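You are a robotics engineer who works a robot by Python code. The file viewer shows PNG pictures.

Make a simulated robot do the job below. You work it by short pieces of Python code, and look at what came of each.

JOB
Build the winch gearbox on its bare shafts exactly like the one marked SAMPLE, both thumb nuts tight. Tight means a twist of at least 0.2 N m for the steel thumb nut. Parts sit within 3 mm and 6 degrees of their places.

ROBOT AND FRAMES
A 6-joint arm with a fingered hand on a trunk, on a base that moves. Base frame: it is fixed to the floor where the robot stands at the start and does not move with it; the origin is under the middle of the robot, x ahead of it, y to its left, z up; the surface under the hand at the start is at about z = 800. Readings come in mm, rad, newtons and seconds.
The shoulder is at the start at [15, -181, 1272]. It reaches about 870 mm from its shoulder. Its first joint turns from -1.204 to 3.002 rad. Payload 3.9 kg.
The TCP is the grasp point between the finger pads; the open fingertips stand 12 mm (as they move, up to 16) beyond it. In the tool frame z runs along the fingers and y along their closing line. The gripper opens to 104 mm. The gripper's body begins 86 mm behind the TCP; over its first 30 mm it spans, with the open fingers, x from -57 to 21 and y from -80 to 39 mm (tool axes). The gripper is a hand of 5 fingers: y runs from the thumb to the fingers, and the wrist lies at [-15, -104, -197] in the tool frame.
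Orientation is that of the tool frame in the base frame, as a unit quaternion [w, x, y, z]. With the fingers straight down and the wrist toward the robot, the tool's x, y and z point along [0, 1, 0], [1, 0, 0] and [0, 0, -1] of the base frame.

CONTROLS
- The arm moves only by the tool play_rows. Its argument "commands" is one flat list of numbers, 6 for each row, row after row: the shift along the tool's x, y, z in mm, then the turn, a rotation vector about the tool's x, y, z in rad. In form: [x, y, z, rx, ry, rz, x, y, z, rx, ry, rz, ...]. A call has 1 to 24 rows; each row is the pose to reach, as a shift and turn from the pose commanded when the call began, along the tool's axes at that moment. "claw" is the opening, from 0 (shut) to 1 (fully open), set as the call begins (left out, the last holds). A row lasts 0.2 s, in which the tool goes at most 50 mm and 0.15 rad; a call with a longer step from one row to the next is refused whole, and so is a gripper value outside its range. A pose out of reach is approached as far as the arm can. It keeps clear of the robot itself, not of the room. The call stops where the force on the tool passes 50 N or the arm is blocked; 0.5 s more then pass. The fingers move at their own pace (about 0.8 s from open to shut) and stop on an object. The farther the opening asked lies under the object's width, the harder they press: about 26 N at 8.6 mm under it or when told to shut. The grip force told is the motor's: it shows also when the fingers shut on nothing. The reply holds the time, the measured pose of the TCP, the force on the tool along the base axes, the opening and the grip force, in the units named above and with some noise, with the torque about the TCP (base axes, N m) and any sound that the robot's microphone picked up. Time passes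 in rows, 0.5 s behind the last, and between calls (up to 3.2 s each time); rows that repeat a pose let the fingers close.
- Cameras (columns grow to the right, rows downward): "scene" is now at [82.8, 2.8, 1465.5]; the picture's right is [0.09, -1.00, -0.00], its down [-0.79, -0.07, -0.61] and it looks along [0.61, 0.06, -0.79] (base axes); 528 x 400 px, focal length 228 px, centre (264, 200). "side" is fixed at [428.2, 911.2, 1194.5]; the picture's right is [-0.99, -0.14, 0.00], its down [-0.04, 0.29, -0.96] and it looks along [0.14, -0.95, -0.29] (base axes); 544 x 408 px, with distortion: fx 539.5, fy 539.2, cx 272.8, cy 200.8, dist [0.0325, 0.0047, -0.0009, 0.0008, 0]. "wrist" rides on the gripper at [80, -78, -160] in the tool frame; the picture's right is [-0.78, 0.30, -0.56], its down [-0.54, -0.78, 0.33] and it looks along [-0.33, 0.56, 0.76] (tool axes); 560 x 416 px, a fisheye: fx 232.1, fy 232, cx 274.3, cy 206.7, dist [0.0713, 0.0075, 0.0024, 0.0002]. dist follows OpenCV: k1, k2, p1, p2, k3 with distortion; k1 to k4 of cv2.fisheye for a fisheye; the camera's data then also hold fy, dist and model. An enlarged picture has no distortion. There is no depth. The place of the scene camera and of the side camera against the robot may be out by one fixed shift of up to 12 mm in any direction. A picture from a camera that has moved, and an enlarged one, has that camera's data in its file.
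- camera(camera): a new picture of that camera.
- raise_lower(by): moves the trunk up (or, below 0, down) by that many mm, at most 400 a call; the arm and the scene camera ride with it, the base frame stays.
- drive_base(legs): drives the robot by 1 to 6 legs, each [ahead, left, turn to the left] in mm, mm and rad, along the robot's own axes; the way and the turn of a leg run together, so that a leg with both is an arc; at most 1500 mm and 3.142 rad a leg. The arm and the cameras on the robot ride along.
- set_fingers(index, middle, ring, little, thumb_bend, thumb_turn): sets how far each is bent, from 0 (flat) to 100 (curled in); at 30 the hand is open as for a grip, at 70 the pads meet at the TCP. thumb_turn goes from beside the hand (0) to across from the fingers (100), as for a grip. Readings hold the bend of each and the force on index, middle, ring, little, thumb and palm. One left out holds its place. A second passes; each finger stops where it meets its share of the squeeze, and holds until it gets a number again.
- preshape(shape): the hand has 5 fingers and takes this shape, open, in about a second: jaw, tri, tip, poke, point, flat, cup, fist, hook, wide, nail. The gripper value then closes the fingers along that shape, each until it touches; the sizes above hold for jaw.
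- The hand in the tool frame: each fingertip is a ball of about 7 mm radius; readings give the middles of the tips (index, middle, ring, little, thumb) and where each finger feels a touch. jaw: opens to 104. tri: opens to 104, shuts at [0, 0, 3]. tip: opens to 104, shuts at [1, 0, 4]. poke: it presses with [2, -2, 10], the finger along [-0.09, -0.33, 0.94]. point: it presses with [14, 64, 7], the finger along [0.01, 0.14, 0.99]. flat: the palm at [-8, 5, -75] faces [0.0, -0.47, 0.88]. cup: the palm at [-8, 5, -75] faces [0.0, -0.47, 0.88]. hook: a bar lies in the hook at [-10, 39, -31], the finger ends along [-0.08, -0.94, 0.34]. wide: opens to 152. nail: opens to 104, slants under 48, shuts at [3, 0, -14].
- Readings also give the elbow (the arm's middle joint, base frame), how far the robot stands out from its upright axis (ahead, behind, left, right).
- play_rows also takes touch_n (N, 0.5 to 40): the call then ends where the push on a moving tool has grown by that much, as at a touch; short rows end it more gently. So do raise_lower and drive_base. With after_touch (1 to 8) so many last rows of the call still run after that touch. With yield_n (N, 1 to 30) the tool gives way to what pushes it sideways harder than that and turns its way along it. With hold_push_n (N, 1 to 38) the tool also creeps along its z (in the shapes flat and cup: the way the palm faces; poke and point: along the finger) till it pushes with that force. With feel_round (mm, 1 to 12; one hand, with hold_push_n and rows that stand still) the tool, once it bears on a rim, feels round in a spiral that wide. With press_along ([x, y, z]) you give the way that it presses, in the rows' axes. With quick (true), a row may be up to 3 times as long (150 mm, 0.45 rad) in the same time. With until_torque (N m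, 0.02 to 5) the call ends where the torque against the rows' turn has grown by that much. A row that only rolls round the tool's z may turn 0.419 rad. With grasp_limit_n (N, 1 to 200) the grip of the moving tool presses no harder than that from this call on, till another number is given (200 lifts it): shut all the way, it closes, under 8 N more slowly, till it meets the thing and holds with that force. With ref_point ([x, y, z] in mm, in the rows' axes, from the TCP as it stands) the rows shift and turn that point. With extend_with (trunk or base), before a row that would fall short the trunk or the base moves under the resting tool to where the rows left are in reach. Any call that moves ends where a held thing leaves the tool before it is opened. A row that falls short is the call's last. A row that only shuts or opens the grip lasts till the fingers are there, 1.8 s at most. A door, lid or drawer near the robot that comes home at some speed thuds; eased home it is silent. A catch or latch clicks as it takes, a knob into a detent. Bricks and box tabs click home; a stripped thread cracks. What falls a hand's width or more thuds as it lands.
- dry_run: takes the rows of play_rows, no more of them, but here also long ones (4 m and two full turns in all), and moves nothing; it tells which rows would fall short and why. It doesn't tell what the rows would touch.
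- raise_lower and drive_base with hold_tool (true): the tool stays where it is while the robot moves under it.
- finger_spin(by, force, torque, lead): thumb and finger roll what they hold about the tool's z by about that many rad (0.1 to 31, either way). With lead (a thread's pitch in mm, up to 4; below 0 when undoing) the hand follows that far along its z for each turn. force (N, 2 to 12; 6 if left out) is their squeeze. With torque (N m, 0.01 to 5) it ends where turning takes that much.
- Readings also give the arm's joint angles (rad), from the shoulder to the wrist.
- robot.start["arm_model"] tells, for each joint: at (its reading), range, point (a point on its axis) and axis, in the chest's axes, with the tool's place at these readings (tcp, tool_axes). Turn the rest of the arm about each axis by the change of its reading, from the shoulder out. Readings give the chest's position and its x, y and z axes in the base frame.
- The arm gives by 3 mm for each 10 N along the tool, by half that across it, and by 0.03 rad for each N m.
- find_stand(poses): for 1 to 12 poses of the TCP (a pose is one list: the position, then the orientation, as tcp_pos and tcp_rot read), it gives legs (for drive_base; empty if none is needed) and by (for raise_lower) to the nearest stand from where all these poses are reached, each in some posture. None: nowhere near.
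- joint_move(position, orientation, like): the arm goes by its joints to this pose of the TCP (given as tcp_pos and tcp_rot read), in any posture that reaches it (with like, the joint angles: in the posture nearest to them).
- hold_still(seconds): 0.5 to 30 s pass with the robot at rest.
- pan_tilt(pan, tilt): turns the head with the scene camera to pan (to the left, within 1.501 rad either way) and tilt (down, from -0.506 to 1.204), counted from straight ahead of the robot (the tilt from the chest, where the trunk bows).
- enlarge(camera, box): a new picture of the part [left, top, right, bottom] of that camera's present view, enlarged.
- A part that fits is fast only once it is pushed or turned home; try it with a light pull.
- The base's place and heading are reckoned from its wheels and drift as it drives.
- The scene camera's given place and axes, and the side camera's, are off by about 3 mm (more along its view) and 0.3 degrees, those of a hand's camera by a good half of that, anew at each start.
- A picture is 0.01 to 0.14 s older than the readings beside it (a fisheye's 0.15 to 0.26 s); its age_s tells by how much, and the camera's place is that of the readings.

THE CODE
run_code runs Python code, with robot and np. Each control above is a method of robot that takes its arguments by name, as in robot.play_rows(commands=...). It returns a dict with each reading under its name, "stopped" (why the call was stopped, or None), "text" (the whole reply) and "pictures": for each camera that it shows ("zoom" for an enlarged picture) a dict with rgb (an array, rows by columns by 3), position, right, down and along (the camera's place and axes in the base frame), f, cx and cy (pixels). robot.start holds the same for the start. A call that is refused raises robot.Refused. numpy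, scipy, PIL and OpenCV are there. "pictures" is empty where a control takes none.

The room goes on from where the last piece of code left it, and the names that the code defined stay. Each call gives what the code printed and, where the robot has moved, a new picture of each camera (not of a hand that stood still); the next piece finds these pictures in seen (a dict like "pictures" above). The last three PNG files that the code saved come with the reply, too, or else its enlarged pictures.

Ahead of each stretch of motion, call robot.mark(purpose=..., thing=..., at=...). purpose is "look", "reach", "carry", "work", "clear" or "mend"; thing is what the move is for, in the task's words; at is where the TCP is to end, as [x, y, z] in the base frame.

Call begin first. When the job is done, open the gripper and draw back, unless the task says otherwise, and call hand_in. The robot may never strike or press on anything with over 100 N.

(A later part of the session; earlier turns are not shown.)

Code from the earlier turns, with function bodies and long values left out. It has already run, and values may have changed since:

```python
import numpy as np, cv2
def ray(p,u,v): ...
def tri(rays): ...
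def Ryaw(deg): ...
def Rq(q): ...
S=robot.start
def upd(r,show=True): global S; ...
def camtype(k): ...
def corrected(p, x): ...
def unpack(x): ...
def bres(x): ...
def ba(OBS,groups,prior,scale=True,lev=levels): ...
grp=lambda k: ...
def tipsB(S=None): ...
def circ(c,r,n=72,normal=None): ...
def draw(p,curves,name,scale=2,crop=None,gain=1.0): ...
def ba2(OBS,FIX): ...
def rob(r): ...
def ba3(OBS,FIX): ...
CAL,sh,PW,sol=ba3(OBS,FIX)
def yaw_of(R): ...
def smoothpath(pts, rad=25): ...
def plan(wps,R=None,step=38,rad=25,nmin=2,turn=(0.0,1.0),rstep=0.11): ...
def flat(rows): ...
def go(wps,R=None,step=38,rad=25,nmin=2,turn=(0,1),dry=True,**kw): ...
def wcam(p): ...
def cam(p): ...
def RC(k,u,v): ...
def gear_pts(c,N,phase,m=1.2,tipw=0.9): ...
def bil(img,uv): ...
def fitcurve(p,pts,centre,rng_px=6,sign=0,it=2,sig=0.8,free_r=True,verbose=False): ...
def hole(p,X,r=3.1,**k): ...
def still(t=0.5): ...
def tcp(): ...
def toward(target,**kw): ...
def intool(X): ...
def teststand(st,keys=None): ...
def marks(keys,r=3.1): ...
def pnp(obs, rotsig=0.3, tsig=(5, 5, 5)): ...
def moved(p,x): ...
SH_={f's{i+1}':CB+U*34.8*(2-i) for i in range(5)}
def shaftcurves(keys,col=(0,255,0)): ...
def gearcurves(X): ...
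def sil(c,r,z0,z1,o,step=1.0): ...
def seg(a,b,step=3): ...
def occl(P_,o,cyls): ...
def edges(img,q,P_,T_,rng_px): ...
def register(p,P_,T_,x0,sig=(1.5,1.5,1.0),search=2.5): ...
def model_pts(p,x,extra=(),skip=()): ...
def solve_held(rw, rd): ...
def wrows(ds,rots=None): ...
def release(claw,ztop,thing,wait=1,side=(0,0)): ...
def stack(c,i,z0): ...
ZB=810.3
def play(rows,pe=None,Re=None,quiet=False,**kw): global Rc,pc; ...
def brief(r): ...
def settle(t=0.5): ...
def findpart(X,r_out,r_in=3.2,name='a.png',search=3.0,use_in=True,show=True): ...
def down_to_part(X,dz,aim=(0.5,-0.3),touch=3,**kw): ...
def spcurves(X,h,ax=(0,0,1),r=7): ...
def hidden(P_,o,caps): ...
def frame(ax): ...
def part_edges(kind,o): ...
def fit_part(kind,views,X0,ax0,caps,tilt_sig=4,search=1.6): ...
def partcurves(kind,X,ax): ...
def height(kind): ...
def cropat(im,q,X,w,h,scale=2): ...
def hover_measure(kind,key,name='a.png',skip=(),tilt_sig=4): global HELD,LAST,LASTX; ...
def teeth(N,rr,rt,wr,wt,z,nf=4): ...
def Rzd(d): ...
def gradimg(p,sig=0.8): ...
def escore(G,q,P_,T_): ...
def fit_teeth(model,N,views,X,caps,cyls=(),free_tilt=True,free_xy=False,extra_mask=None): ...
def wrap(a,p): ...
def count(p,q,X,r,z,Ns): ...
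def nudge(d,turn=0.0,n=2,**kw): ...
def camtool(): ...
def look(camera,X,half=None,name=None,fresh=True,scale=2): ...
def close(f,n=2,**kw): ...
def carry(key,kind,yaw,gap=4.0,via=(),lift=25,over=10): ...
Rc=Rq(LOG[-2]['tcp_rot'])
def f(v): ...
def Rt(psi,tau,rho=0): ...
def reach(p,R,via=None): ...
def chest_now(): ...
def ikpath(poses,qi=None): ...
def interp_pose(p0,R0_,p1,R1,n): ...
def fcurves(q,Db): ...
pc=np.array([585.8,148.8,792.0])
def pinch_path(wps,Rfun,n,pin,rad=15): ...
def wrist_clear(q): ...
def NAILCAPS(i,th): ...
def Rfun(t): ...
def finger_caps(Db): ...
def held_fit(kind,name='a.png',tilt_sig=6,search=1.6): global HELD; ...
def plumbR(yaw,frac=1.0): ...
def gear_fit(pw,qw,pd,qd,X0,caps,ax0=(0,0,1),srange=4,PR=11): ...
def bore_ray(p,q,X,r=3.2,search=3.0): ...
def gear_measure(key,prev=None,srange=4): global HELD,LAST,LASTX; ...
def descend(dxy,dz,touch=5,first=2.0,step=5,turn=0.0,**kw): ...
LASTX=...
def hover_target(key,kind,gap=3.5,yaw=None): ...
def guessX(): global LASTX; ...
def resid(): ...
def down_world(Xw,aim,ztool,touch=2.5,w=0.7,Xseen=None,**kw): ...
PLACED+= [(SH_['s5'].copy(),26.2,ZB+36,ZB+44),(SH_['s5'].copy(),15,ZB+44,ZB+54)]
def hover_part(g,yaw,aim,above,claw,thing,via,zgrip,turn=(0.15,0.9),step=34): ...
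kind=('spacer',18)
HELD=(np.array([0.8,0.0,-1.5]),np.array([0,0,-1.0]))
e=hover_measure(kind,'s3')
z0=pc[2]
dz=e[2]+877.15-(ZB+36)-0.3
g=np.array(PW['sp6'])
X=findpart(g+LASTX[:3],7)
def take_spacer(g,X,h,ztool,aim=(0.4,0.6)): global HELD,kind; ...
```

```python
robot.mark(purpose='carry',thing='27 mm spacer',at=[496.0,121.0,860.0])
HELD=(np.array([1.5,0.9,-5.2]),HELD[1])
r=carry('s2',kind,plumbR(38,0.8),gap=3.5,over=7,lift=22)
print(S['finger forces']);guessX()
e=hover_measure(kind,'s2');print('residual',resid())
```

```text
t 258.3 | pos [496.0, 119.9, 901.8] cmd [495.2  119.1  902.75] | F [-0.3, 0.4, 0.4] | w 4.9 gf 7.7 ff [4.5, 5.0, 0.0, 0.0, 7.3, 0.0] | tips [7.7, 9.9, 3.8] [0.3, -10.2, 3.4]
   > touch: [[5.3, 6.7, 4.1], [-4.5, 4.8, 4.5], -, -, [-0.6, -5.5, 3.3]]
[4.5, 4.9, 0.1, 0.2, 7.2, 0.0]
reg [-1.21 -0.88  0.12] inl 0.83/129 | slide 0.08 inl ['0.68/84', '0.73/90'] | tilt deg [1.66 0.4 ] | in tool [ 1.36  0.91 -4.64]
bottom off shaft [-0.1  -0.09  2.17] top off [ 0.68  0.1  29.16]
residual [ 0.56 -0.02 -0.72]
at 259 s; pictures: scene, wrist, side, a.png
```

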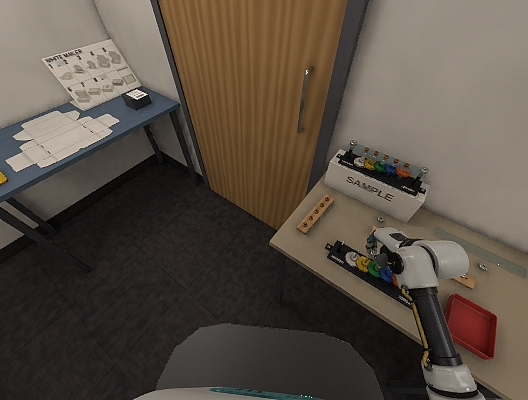

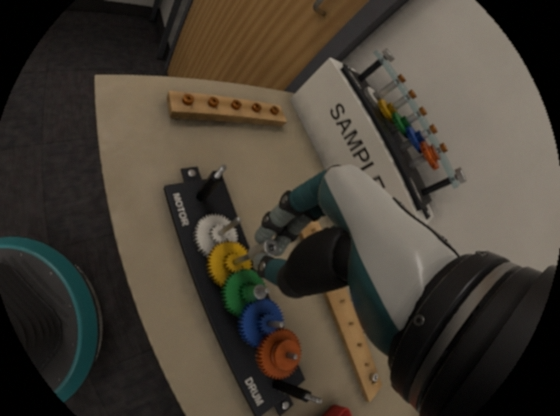

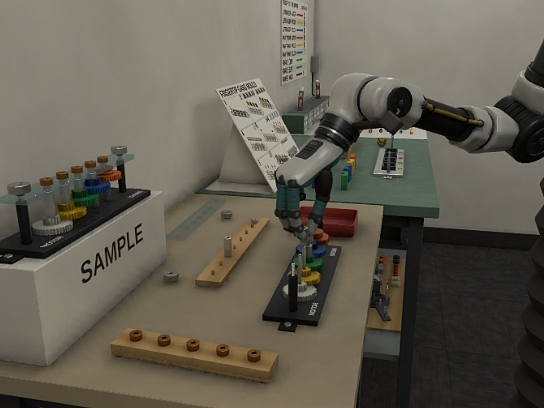

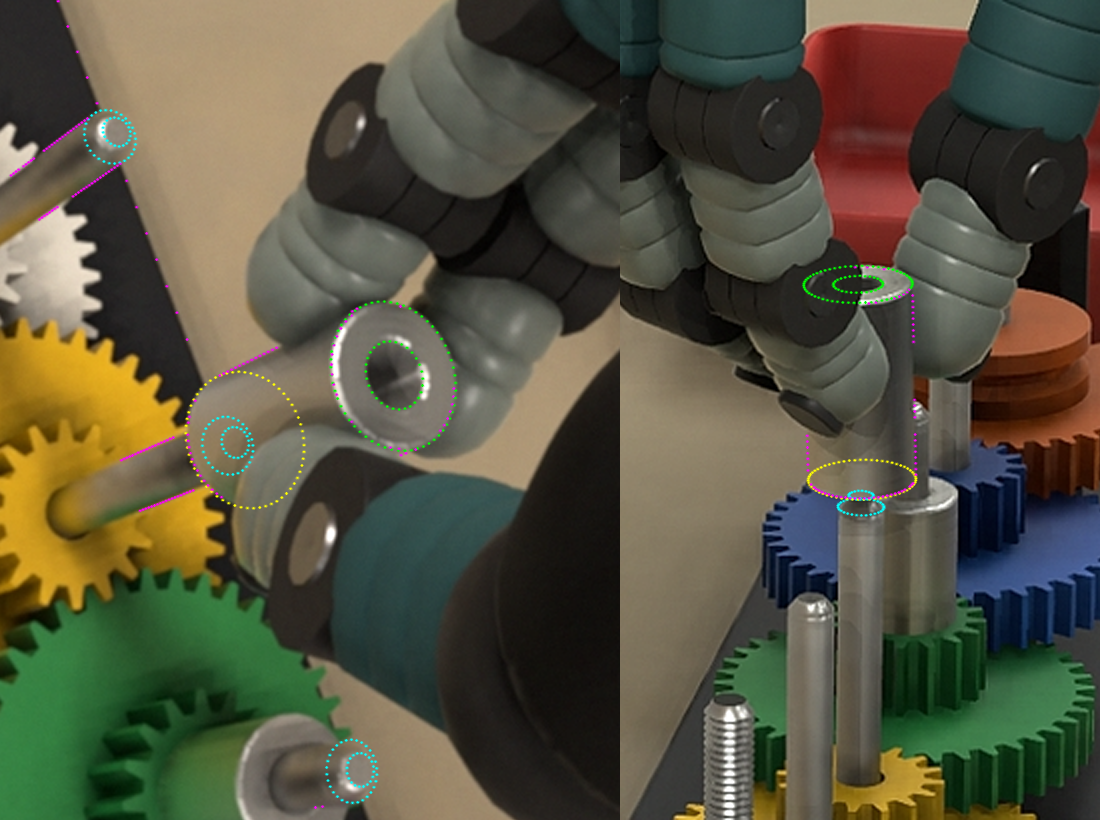

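```python
z0=pc[2];dz=e[2]+877.15-(ZB+27)-0.3
r=descend([0.2,0.05],dz,touch=3.5,first=1.6)
print('went',z0-pc[2],'of',dz,S['finger forces'])
look('wrist',tcp(),60,'c.png',scale=1)
if not r['stopped'] or z0-pc[2]>dz-3:
    r=release(0.2,897,'27 mm spacer')
    PLACED.append((SH_['s2'].copy(),7,ZB+27,ZB+54))
    g=np.array(PW['sp2'])
    r=hover_part(g,32,(0.4,0.6),16,0.21,'36 mm spacer',[[pc[0]+55,pc[1]-30,900],[g[0]-14,g[1]+10,893]],-7,step=36)
    X=findpart(g+LASTX[:3],7)
    look('side',SH_['s2']-[0,0,25],35,'b.png',scale=1)
```

```text
t 261.7 | pos [496.5, 119.8, 860.7] cmd [495.4  119.15 861.03] | F [0.0, 0.1, 0.4] | w 4.8 gf 8.3 ff [3.7, 4.0, 0.1, 0.0, 6.7, 0.0] | tips [9.4, 10.2, 5.1] [0.0, -11.3, 2.6]
   > touch: [[5.3, 6.0, 4.3], [-5.2, 4.2, 4.5], -, -, [0.4, -4.6, 2.4]]
went 41.72266079660585 of 41.72266079660581 [3.7, 4.0, 0.1, 0.0, 6.7, 0.0]
t 263.5 | pos [494.3, 120.9, 896.7] cmd [495.4  119.15 897.  ] | F [0.6, -0.5, 0.5] | w 20.9 gf 0.1 ff [0.0, 0.0, 0.0, 0.1, 0.1, 0.0] | tips [8.6, 18.1, 3.6] [0.8, -18.9, 4.2]
t 266.1 | pos [639.5, 25.6, 862.9] cmd [638.95  27.09 865.02] | F [0.0, 0.1, -0.5] | w 20.8 gf 0.1 ff [0.0, 0.0, 0.0, 0.0, 0.0, 0.0] | tips [8.6, 18.1, 3.6] [0.8, -18.9, 4.2]
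part [641.34  26.29 847.1 ] in tool [-0.32  1.67 16.  ] score 3.91
at 267 s; pictures: scene, wrist, side, c.png, a.png, b.png
```

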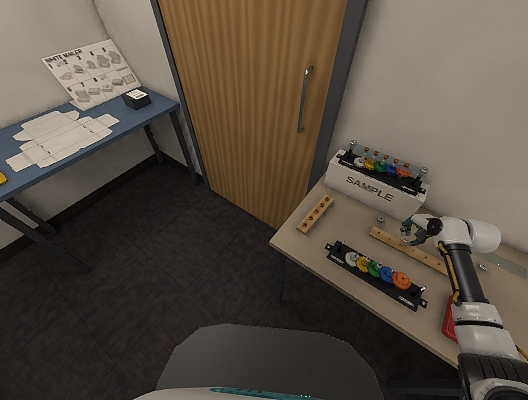

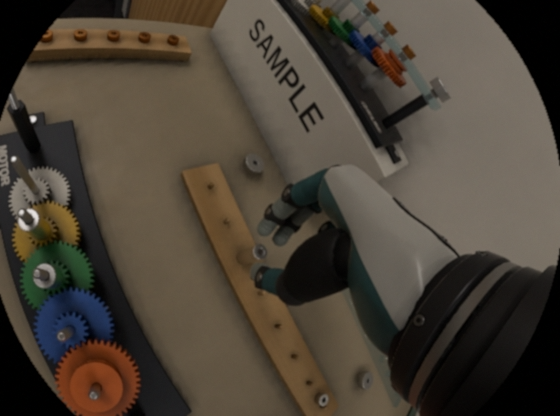

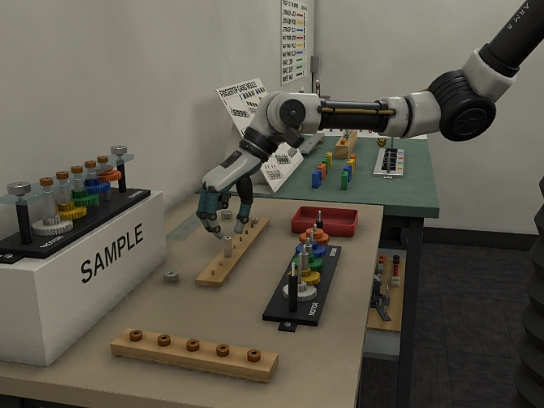

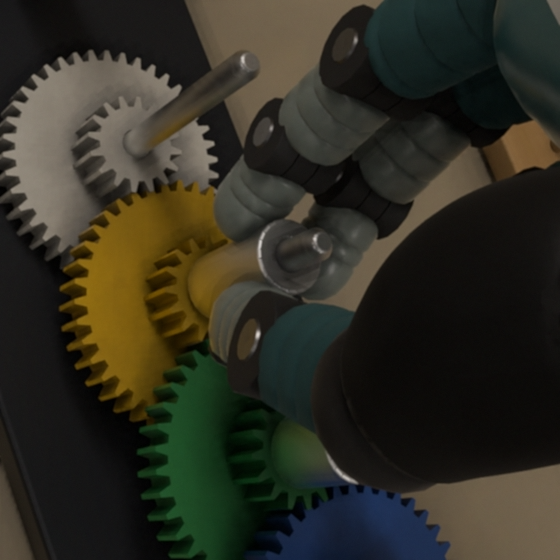

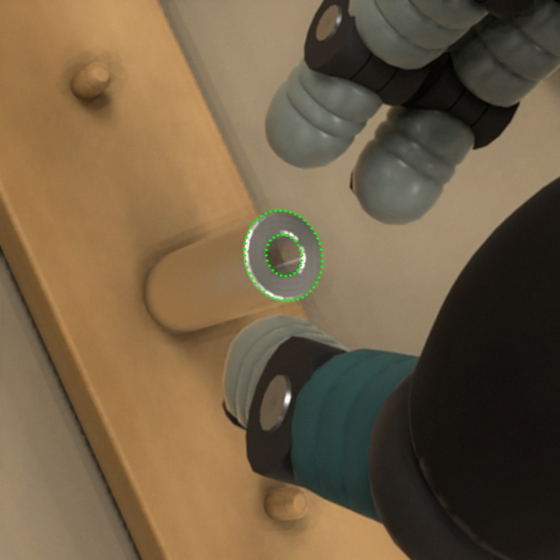

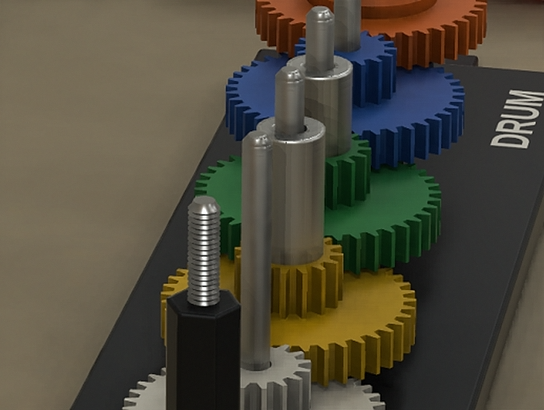

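```python
print(take_spacer(g,X,36,-7.0))
```

```text
by map [638.95  27.09 842.02] by sight [640.24  27.05 842.02]
t 268.6 | pos [639.1, 27.2, 840.3] cmd [639.59  27.07 842.02] | F [0.2, -0.2, -0.3] | w 20.8 gf 0.1 ff [0.0, 0.1, 0.0, 0.0, 0.0, 0.0] | tips [8.6, 18.1, 3.6] [0.8, -18.9, 4.2]
part [638.16  28.05 847.3 ] in tool [ 1.19 -0.33 -7.  ] score 3.64
t 270.0 | pos [638.9, 27.1, 840.3] cmd [639.59  27.07 842.02] | F [-0.1, -0.7, -0.1] | w 5.7 gf 7.7 ff [4.5, 4.4, 0.0, 0.0, 7.1, 0.0] | tips [8.6, 10.7, 4.2] [0.8, -9.9, 3.3]
   > mean force: [-0.11, 0.07, 0.15]
   > touch: [[6.2, 5.4, 4.7], [-4.9, 5.3, 4.2], -, -, [-0.6, -5.1, 3.0]]
True [[8.6, 10.7, 4.2], [-8.7, 8.4, 3.7], [-25.3, -7.3, -58.3], [-35.7, -7.7, -65.4], [0.8, -9.9, 3.3]]
slide 1.04 inl ['0.52/109', '0.54/109'] | tilt deg [1.09 0.61] | in tool [ 0.84  1.74 -7.38] [-0.26  1.36]
True
at 270 s; pictures: scene, wrist, side, b.png, a.png
```

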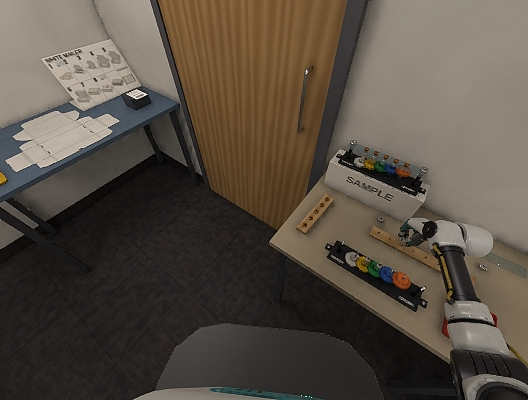

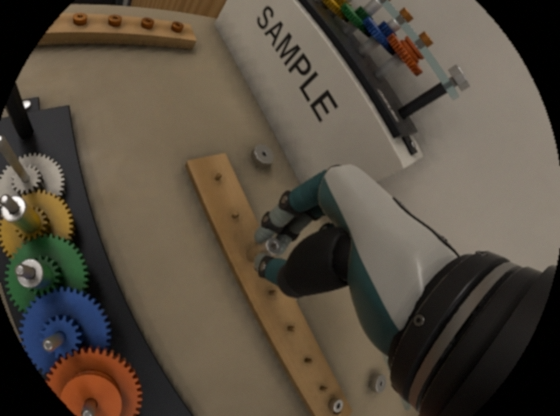

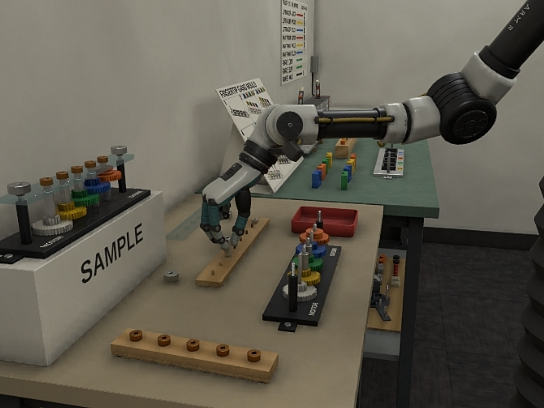

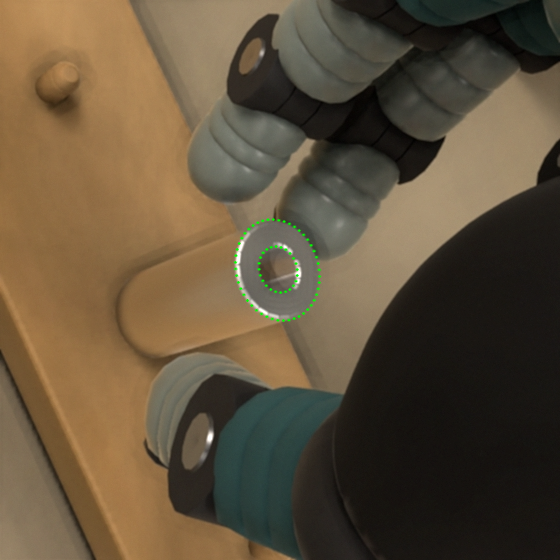

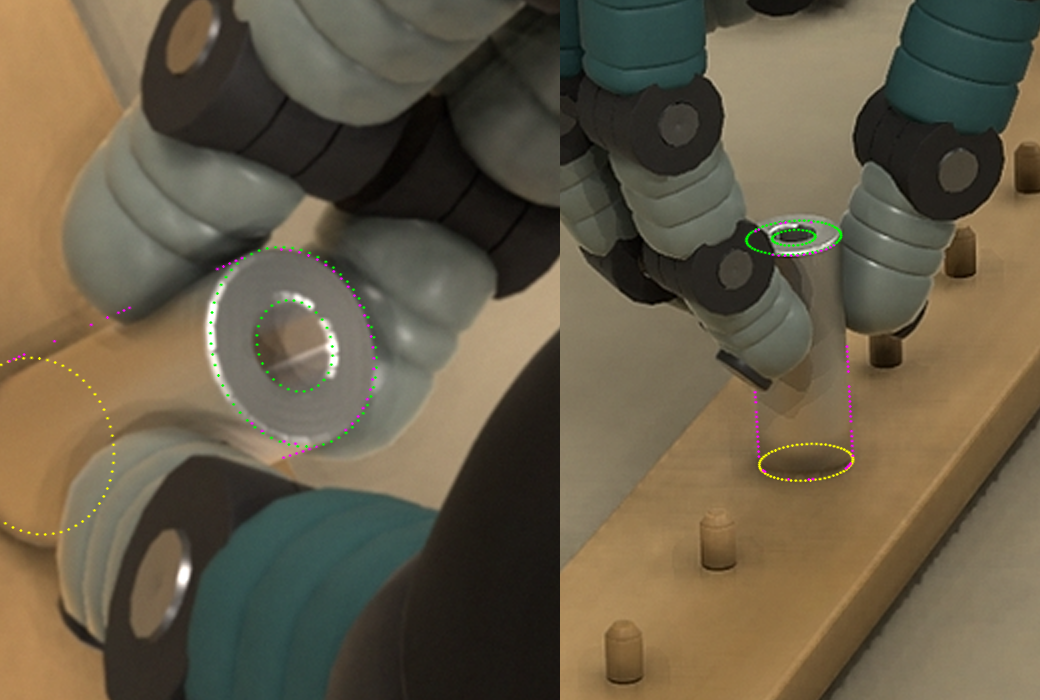

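```python
robot.mark(purpose='carry',thing='36 mm spacer',at=[499.0,156.0,858.0])
HELD=(np.array([1.0,1.2,-7.2]),np.array([0,0.02,-1.0]))
Rg=plumbR(38,0.8);t=hover_target('s1',kind,3.5,Rg);top=t[2]+7;d=(t-pc)[:2];d/=np.linalg.norm(d)
p1=pc+[0,0,13];pc_=pc.copy()
pc=p1;rows2,pe,Re=plan([[p1[0],p1[1],p1[2]+38],[t[0]-d[0]*45,t[1]-d[1]*45,top],[t[0],t[1],top],t],Rg,32,28,2,(0.15,0.85));pc=pc_
off=Rc.T@np.array([0,0,13.])
rows=wrows([[0,0,2.5],[0,0,7],[0,0,13]])+[list(np.array(r_[:3])+off)+list(r_[3:]) for r_ in rows2]
print(len(rows),robot.dry_run(commands=flat(rows))['text'][:40])
r=play(rows);settle()
print(S['finger forces']);guessX()
e=hover_measure(kind,'s1');print('residual',resid())
```

```text
13 every row is in reach
fingertips at the 
t 273.4 | pos [497.7, 155.7, 907.8] cmd [497.94 153.78 909.79] | F [-0.3, 0.5, -0.1] | w 5.0 gf 8.2 ff [5.3, 4.1, 0.0, 0.1, 7.2, 0.1] | tips [9.2, 8.8, 4.1] [0.8, -9.9, 3.3]
   > touch: [[5.7, 6.0, 4.2], [-4.8, 4.4, 3.9], -, -, [-0.5, -4.7, 2.8]]
[5.3, 4.2, 0.0, 0.1, 7.2, 0.0]
reg [-0.84 -0.46 -0.52] inl 0.65/113 | slide 0.24 inl ['0.78/102', '0.56/106'] | tilt deg [-0.28  0.78] | in tool [ 1.18  0.8  -7.8 ]
bottom off shaft [-0.64 -0.1   3.23] top off [-0.82  0.39 39.22]
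residual [-0.65  0.48 -1.02]
at 274 s; pictures: scene, wrist, side, a.png
```

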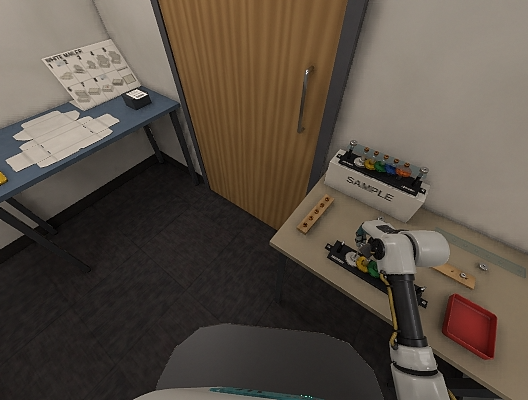

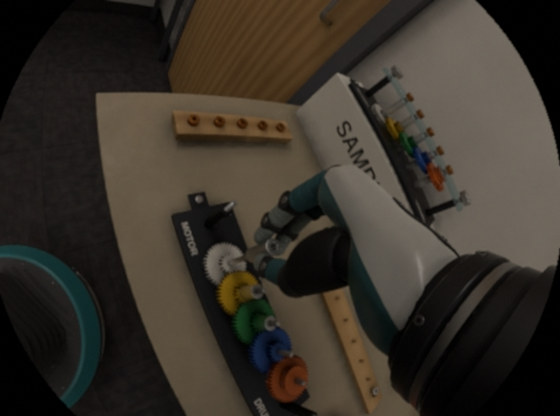

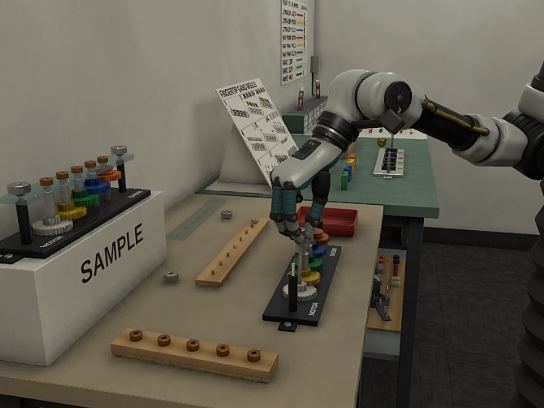

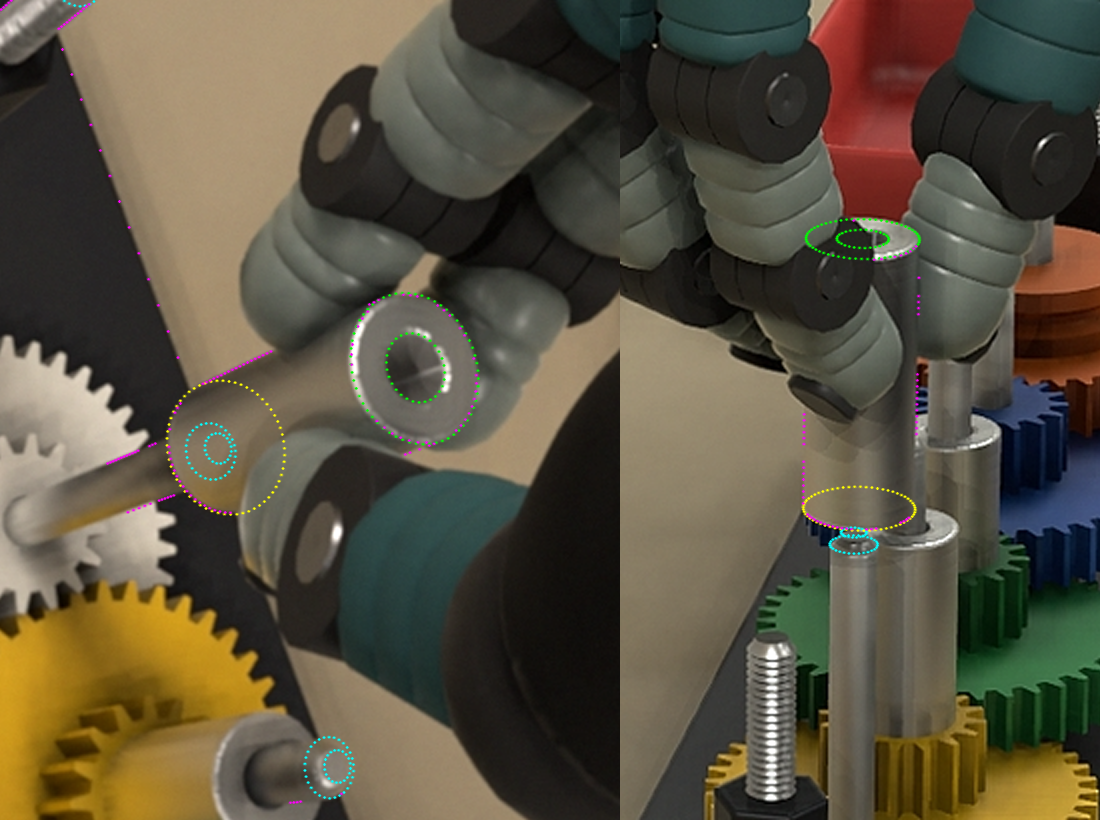

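```python
z0=pc[2];dz=e[2]+877.15-(ZB+18)-0.5
r=descend([0.35,0.15],dz,touch=3.5,first=1.8)
print('went',z0-pc[2],'of',dz,S['finger forces'])
look('wrist',tcp(),60,'c.png',scale=1)
g=np.array(PW['sp7'])
print([(yw,reach(g+[0,0,15],Ryaw(yw)),reach(g+[0,0,-16],Ryaw(yw))) for yw in (-15,-8,0)])
```

```text
t 277.4 | pos [499.0, 153.6, 856.0] cmd [498.29 153.93 858.21] | F [0.1, 0.5, -0.4] | w 5.1 gf 5.8 ff [4.6, 2.8, 0.0, 0.1, 4.9, 0.0] | tips [9.9, 9.7, 3.4] [-0.4, -11.5, 2.9]
   > touch: [[5.3, 5.7, 4.0], [-4.9, 4.8, 3.9], -, -, [0.3, -4.8, 2.5]]
went 51.577645507273246 of 51.577645507273246 [4.6, 2.8, 0.0, 0.1, 4.9, 0.0]
[(-15, 'ok', 'ok'), (-8, 'ok', 'ok'), (0, 'ok', 'ok')]
at 277 s; pictures: scene, wrist, side, c.png
```

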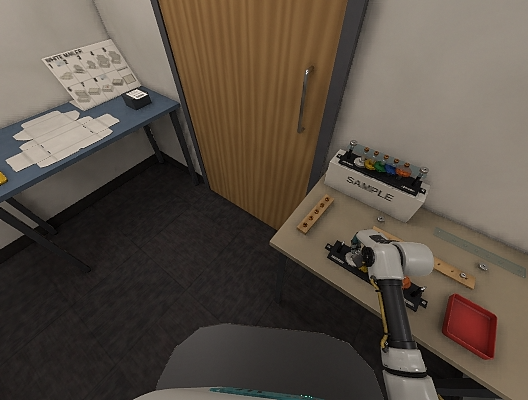

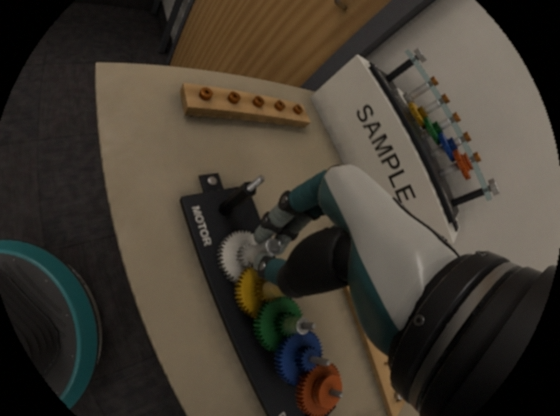

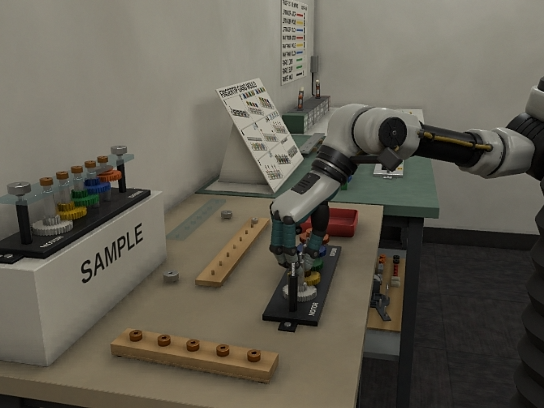

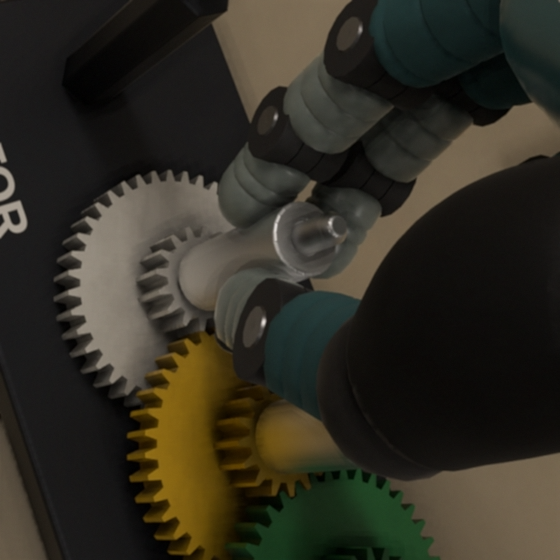

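```python
r=release(0.2,903,'36 mm spacer')
PLACED.append((SH_['s1'].copy(),7,ZB+18,ZB+54))
robot.mark(purpose='reach',thing='9 mm spacer',at=[float(g[0]),float(g[1]),807.0])
r=robot.preshape(shape='nail');upd(r,False);brief(r)
r=hover_part(g,-12,(3.2,-0.6),-2.0,0.21,'9 mm spacer',[[pc[0]+60,pc[1]-40,905],[g[0]-10,g[1]+35,862]],-14.5,step=38)
print(S['fingertips'])
X=findpart(g+LASTX[:3],7)
look('side',g,22,'b.png')
look('scene',SH_['s2']-[0,0,25],32,'c.png',scale=1)
```

```text
t 279.1 | pos [499.3, 155.1, 904.5] cmd [498.29 153.93 903.  ] | F [-0.1, 0.0, 0.4] | w 20.4 gf 0.0 ff [0.1, 0.1, 0.0, 0.0, 0.1, 0.1] | tips [8.7, 17.7, 4.4] [-0.1, -17.5, 3.4]
t 280.1 | pos [499.2, 154.9, 904.4] cmd [498.29 153.93 903.  ] | F [-0.4, 0.5, -0.4] | w 98.3 gf 0.0 ff [0.0, 0.0, 0.1, 0.0, 0.1, 0.0] | tips [0.7, 56.6, 3.1] [0.0, -58.1, 1.7]
t 283.1 | pos [623.7, -163.1, 818.3] cmd [ 623.19 -163.1   819.95] | F [0.0, 0.0, -0.5] | w 21.2 gf 0.0 ff [0.0, 0.0, 0.1, 0.0, 0.0, 0.0] | tips [3.7, 18.2, -12.6] [1.8, -19.0, -14.7]
[[3.7, 18.2, -12.6], [-8.7, -3.6, -46.7], [-25.5, -6.9, -54.7], [-35.4, -8.2, -61.3], [1.8, -19.0, -14.7]]
part [ 623.65 -159.06  820.3 ] in tool [ 3.86 -0.77 -2.  ] score 4.33
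at 284 s; pictures: scene, wrist, side, a.png, b.png, c.png
```

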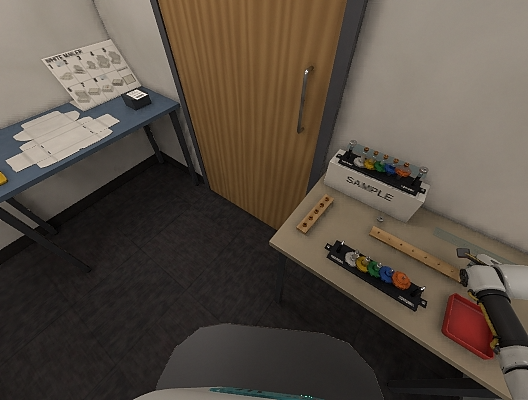

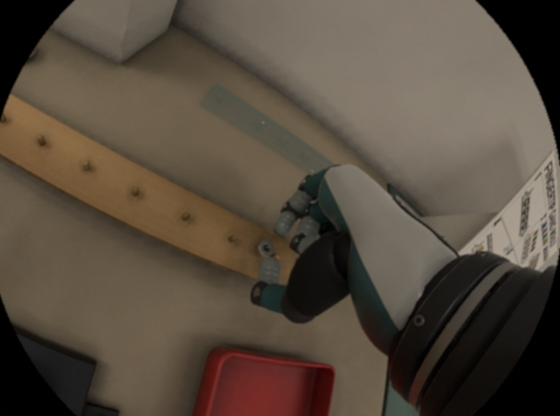

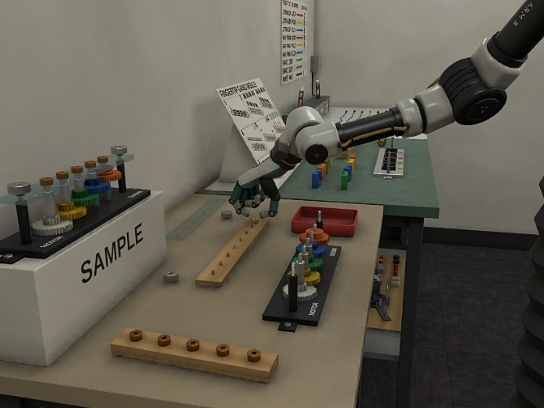

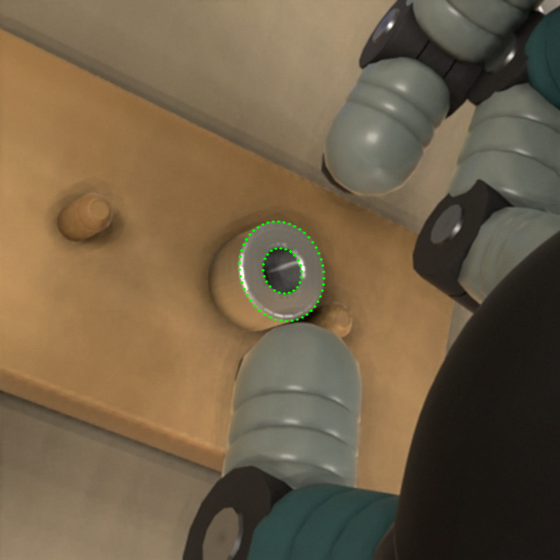

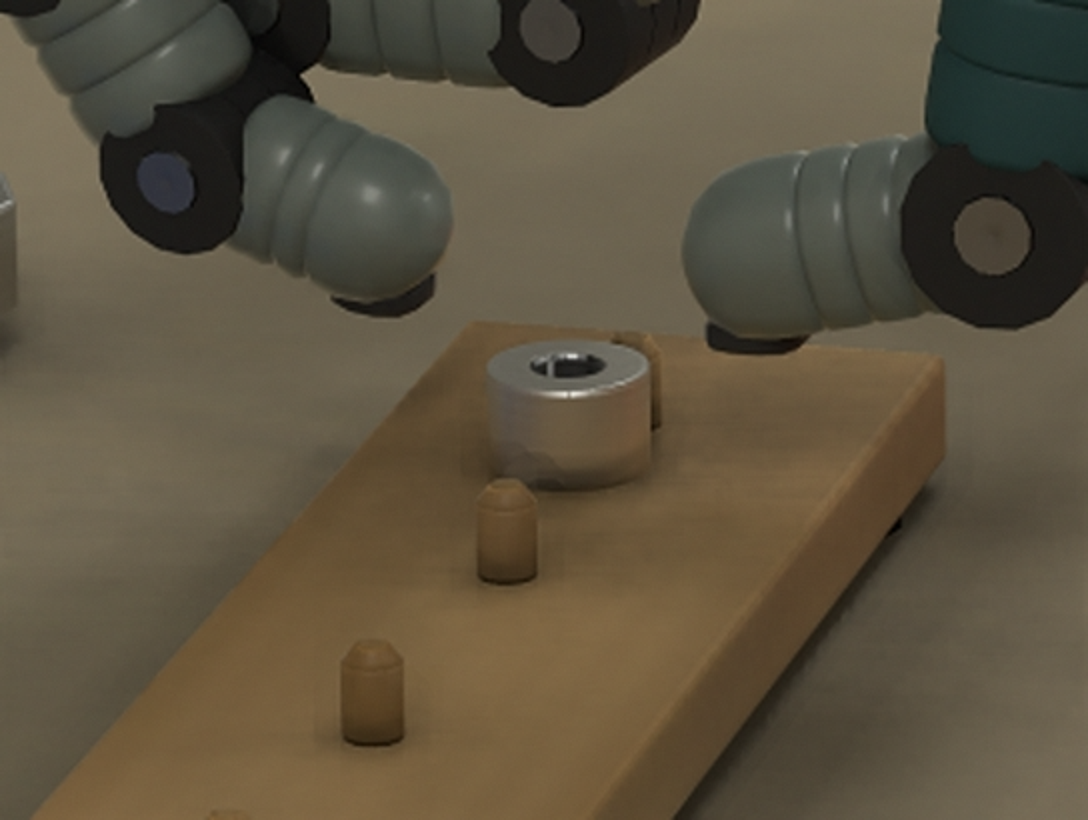

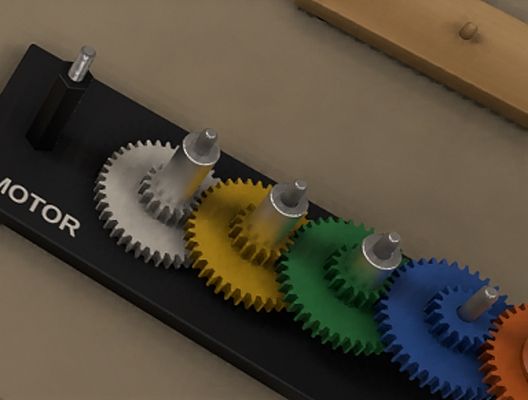

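```python
pw=look('wrist',g+LASTX[:3]);pd=look('side',g,22)
qw=moved(pw,LASTX);qd=cam(pd)
def tri2(q1,uv1,q2,uv2):
    o1,d1=q1['position'],None
    a=ray(q1,*uv1);b=ray(q2,*uv2)
    return a,b
print(tri2(qw,(375,145),qd,(375/2,222/2)))
```

```text
((array([566.29, -67.64, 977.65]), array([ 0.4 , -0.5 , -0.76])), (array([ 430.78,  908.9 , 1187.57]), array([ 0.18, -0.93, -0.31])))
at 284 s; pictures: 1366_zoom.png, 1368_zoom.png
```

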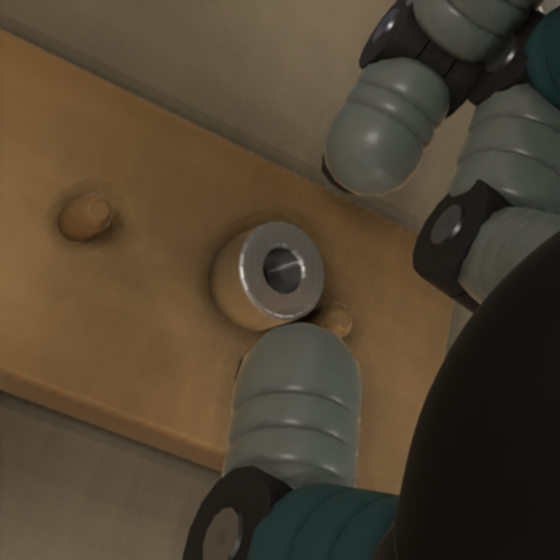

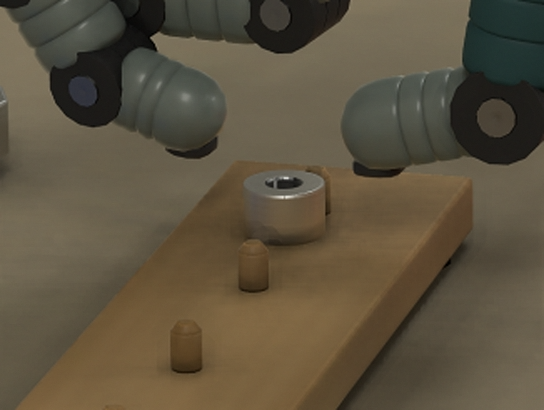

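```python
R=Rq(S['tcp_rot']);T0=tcp()-LASTX[:3]
for nm,a,b in (('index',(375,145),(187.5,111)),('thumb',(296,386),(386,124)),('spacer',(282,271),(284,183))):
    Xx,res=tri([ray(qw,*a),ray(qd,*b)]);print(nm,Xx,'tool',R.T@(Xx-T0),np.linalg.norm(res[0]))
```

```text
index [ 643.05 -163.44  831.97] tool [  1.74  18.48 -12.32] 0.12380770753052853
thumb [ 606.6  -154.75  833.79] tool [  2.65 -18.97 -14.24] 0.3569493061003901
spacer [ 624.93 -157.32  821.58] tool [ 3.95 -0.55 -1.98] 0.26901693908619717
at 284 s; pictures: none, as the robot has not moved
```

```python
rows=[[0.8,0,1.5,0,0,0],[1.1,0,4,0,0,0],[1.1,0,7,0,0,0],[1.1,0,9.5,0,0,0],[1.1,0,11,0,0,0],[1.1,0,12.2,0,0,0],[1.1,0,13.2,0,0,0]]
r=play(rows,touch_n=2.0)
guessX();X=findpart(g+LASTX[:3],7);print(S['fingertips'],S['finger forces'])
look('side',g,22,'b.png')
```

```text
t 285.5 | pos [624.5, -161.9, 804.8] cmd [ 623.42 -162.02  806.75] | F [0.7, -1.2, 0.2] | w 21.2 gf 0.0 ff [0.1, 0.1, 0.0, 0.0, 0.1, 0.1] | tips [3.7, 18.2, -12.6] [1.8, -19.0, -14.7]
part [ 623.49 -158.58  820.  ] in tool [  3.04  -1.64 -15.2 ] score 4.71
[[3.7, 18.2, -12.6], [-8.7, -3.6, -46.7], [-25.5, -6.9, -54.7], [-35.4, -8.2, -61.3], [1.8, -19.0, -14.7]] [0.1, 0.1, 0.0, 0.0, 0.1, 0.1]
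at 285 s; pictures: scene, wrist, side, a.png, b.png
```

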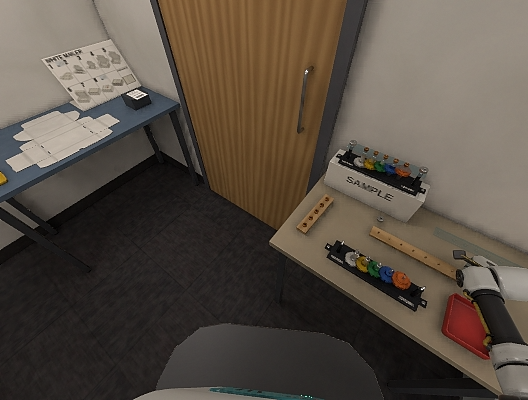

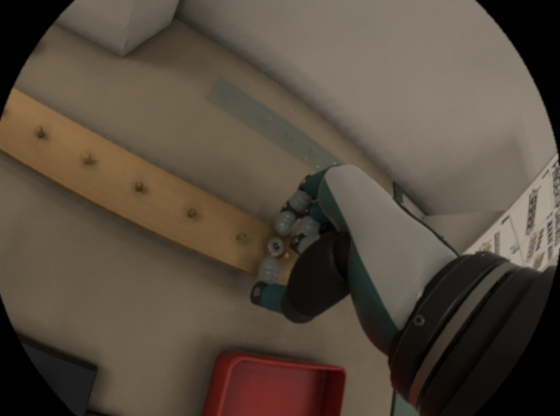

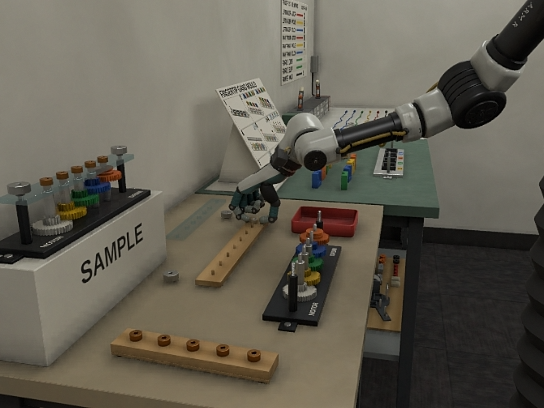

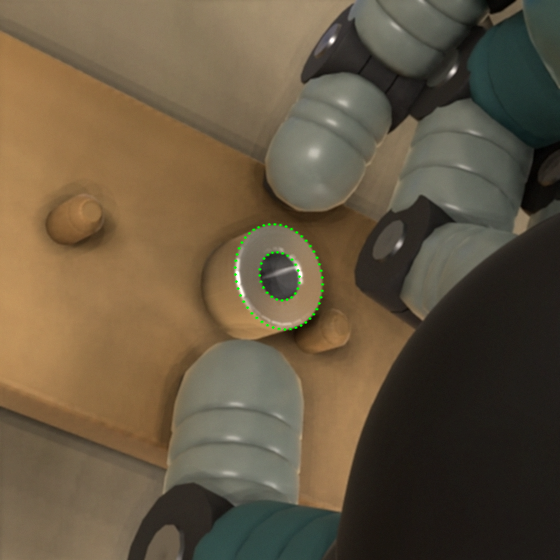

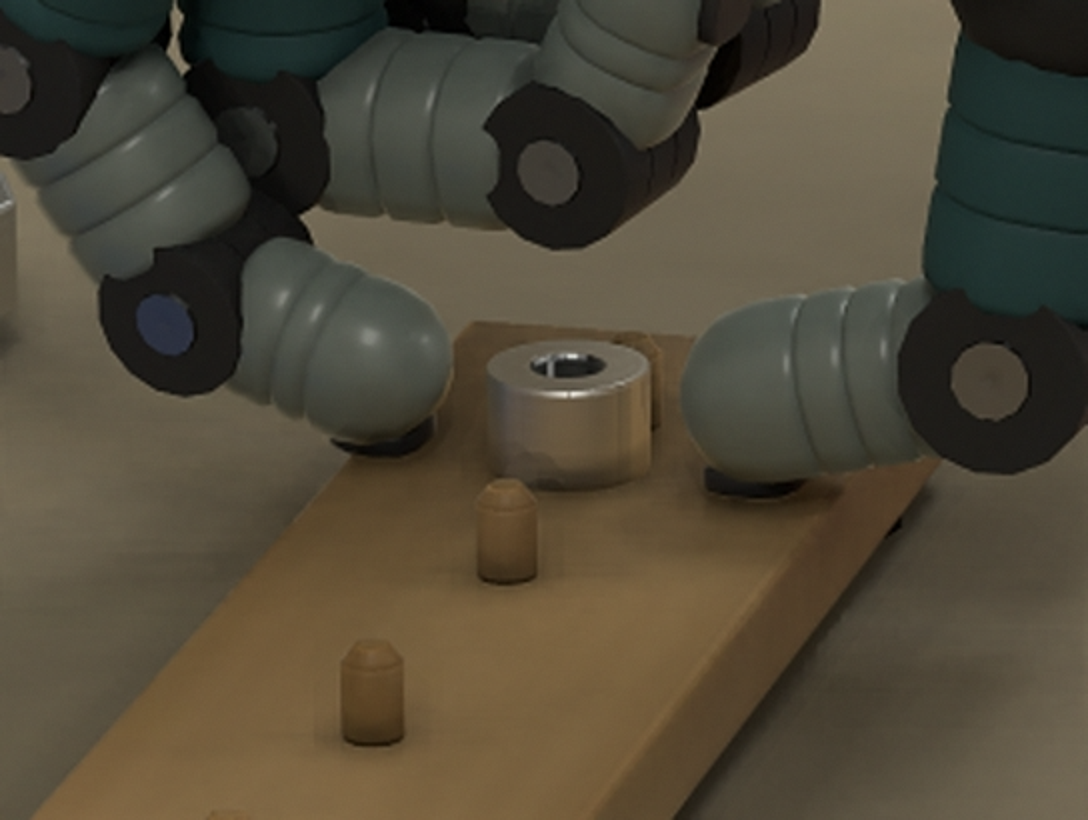

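```python
r=play([[0.1,-0.7,0.3,0,0,0]]*2,hold_push_n=3)
print(S['finger forces'],S.get('touch'))
r=play([[0,0,0,0,0,0]]*2,claw=0,grasp_limit_n=5,hold_push_n=3)
print(S['fingertips'],S['finger forces'],S.get('touch'))
Xg=tcp()+Rq(S['tcp_rot'])@np.array([3,-0.8,-15.3])
X=findpart(Xg,7)
look('side',g,22,'b.png')
```

```text
t 286.3 | pos [623.4, -161.1, 804.5] cmd [ 622.76 -161.78  804.5 ] | F [-1.3, 0.4, 3.1] | w 21.8 gf 0.1 ff [1.8, 0.0, 0.0, 0.0, 1.3, 0.1] | tips [3.1, 17.4, -14.1] [1.8, -19.0, -14.7]
   > touch: [[5.4, 13.9, -6.7], -, -, -, [2.4, -18.3, -6.6]]
[1.8, 0.0, 0.0, 0.0, 1.3, 0.1] [[5.4, 13.9, -6.7], None, None, None, [2.4, -18.3, -6.6]]
t 287.2 | pos [625.1, -160.7, 804.6] cmd [ 622.76 -161.78  804.6 ] | F [0.2, -1.2, 1.2] | w 12.3 gf 5.0 ff [2.8, 0.0, 0.0, 0.0, 1.6, 0.1] | tips [2.5, 11.3, -13.9] [1.3, -14.3, -15.8]
   > mean force: [0.08, -0.16, 2.62]
   > touch: [[4.1, 11.8, -10.2], -, -, -, [2.8, -8.5, -14.3]]
[[2.5, 11.3, -13.9], [-8.9, -4.0, -47.9], [-25.5, -6.4, -55.9], [-36.2, -7.7, -62.1], [1.3, -14.3, -15.8]] [2.8, 0.0, 0.0, 0.0, 1.6, 0.1] [[4.1, 11.8, -10.2], None, None, None, [2.8, -8.5, -14.3]]
part [ 624.14 -158.7   819.9 ] in tool [  1.76  -1.27 -15.3 ] score 4.38
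at 287 s; pictures: scene, wrist, side, a.png, b.png
```

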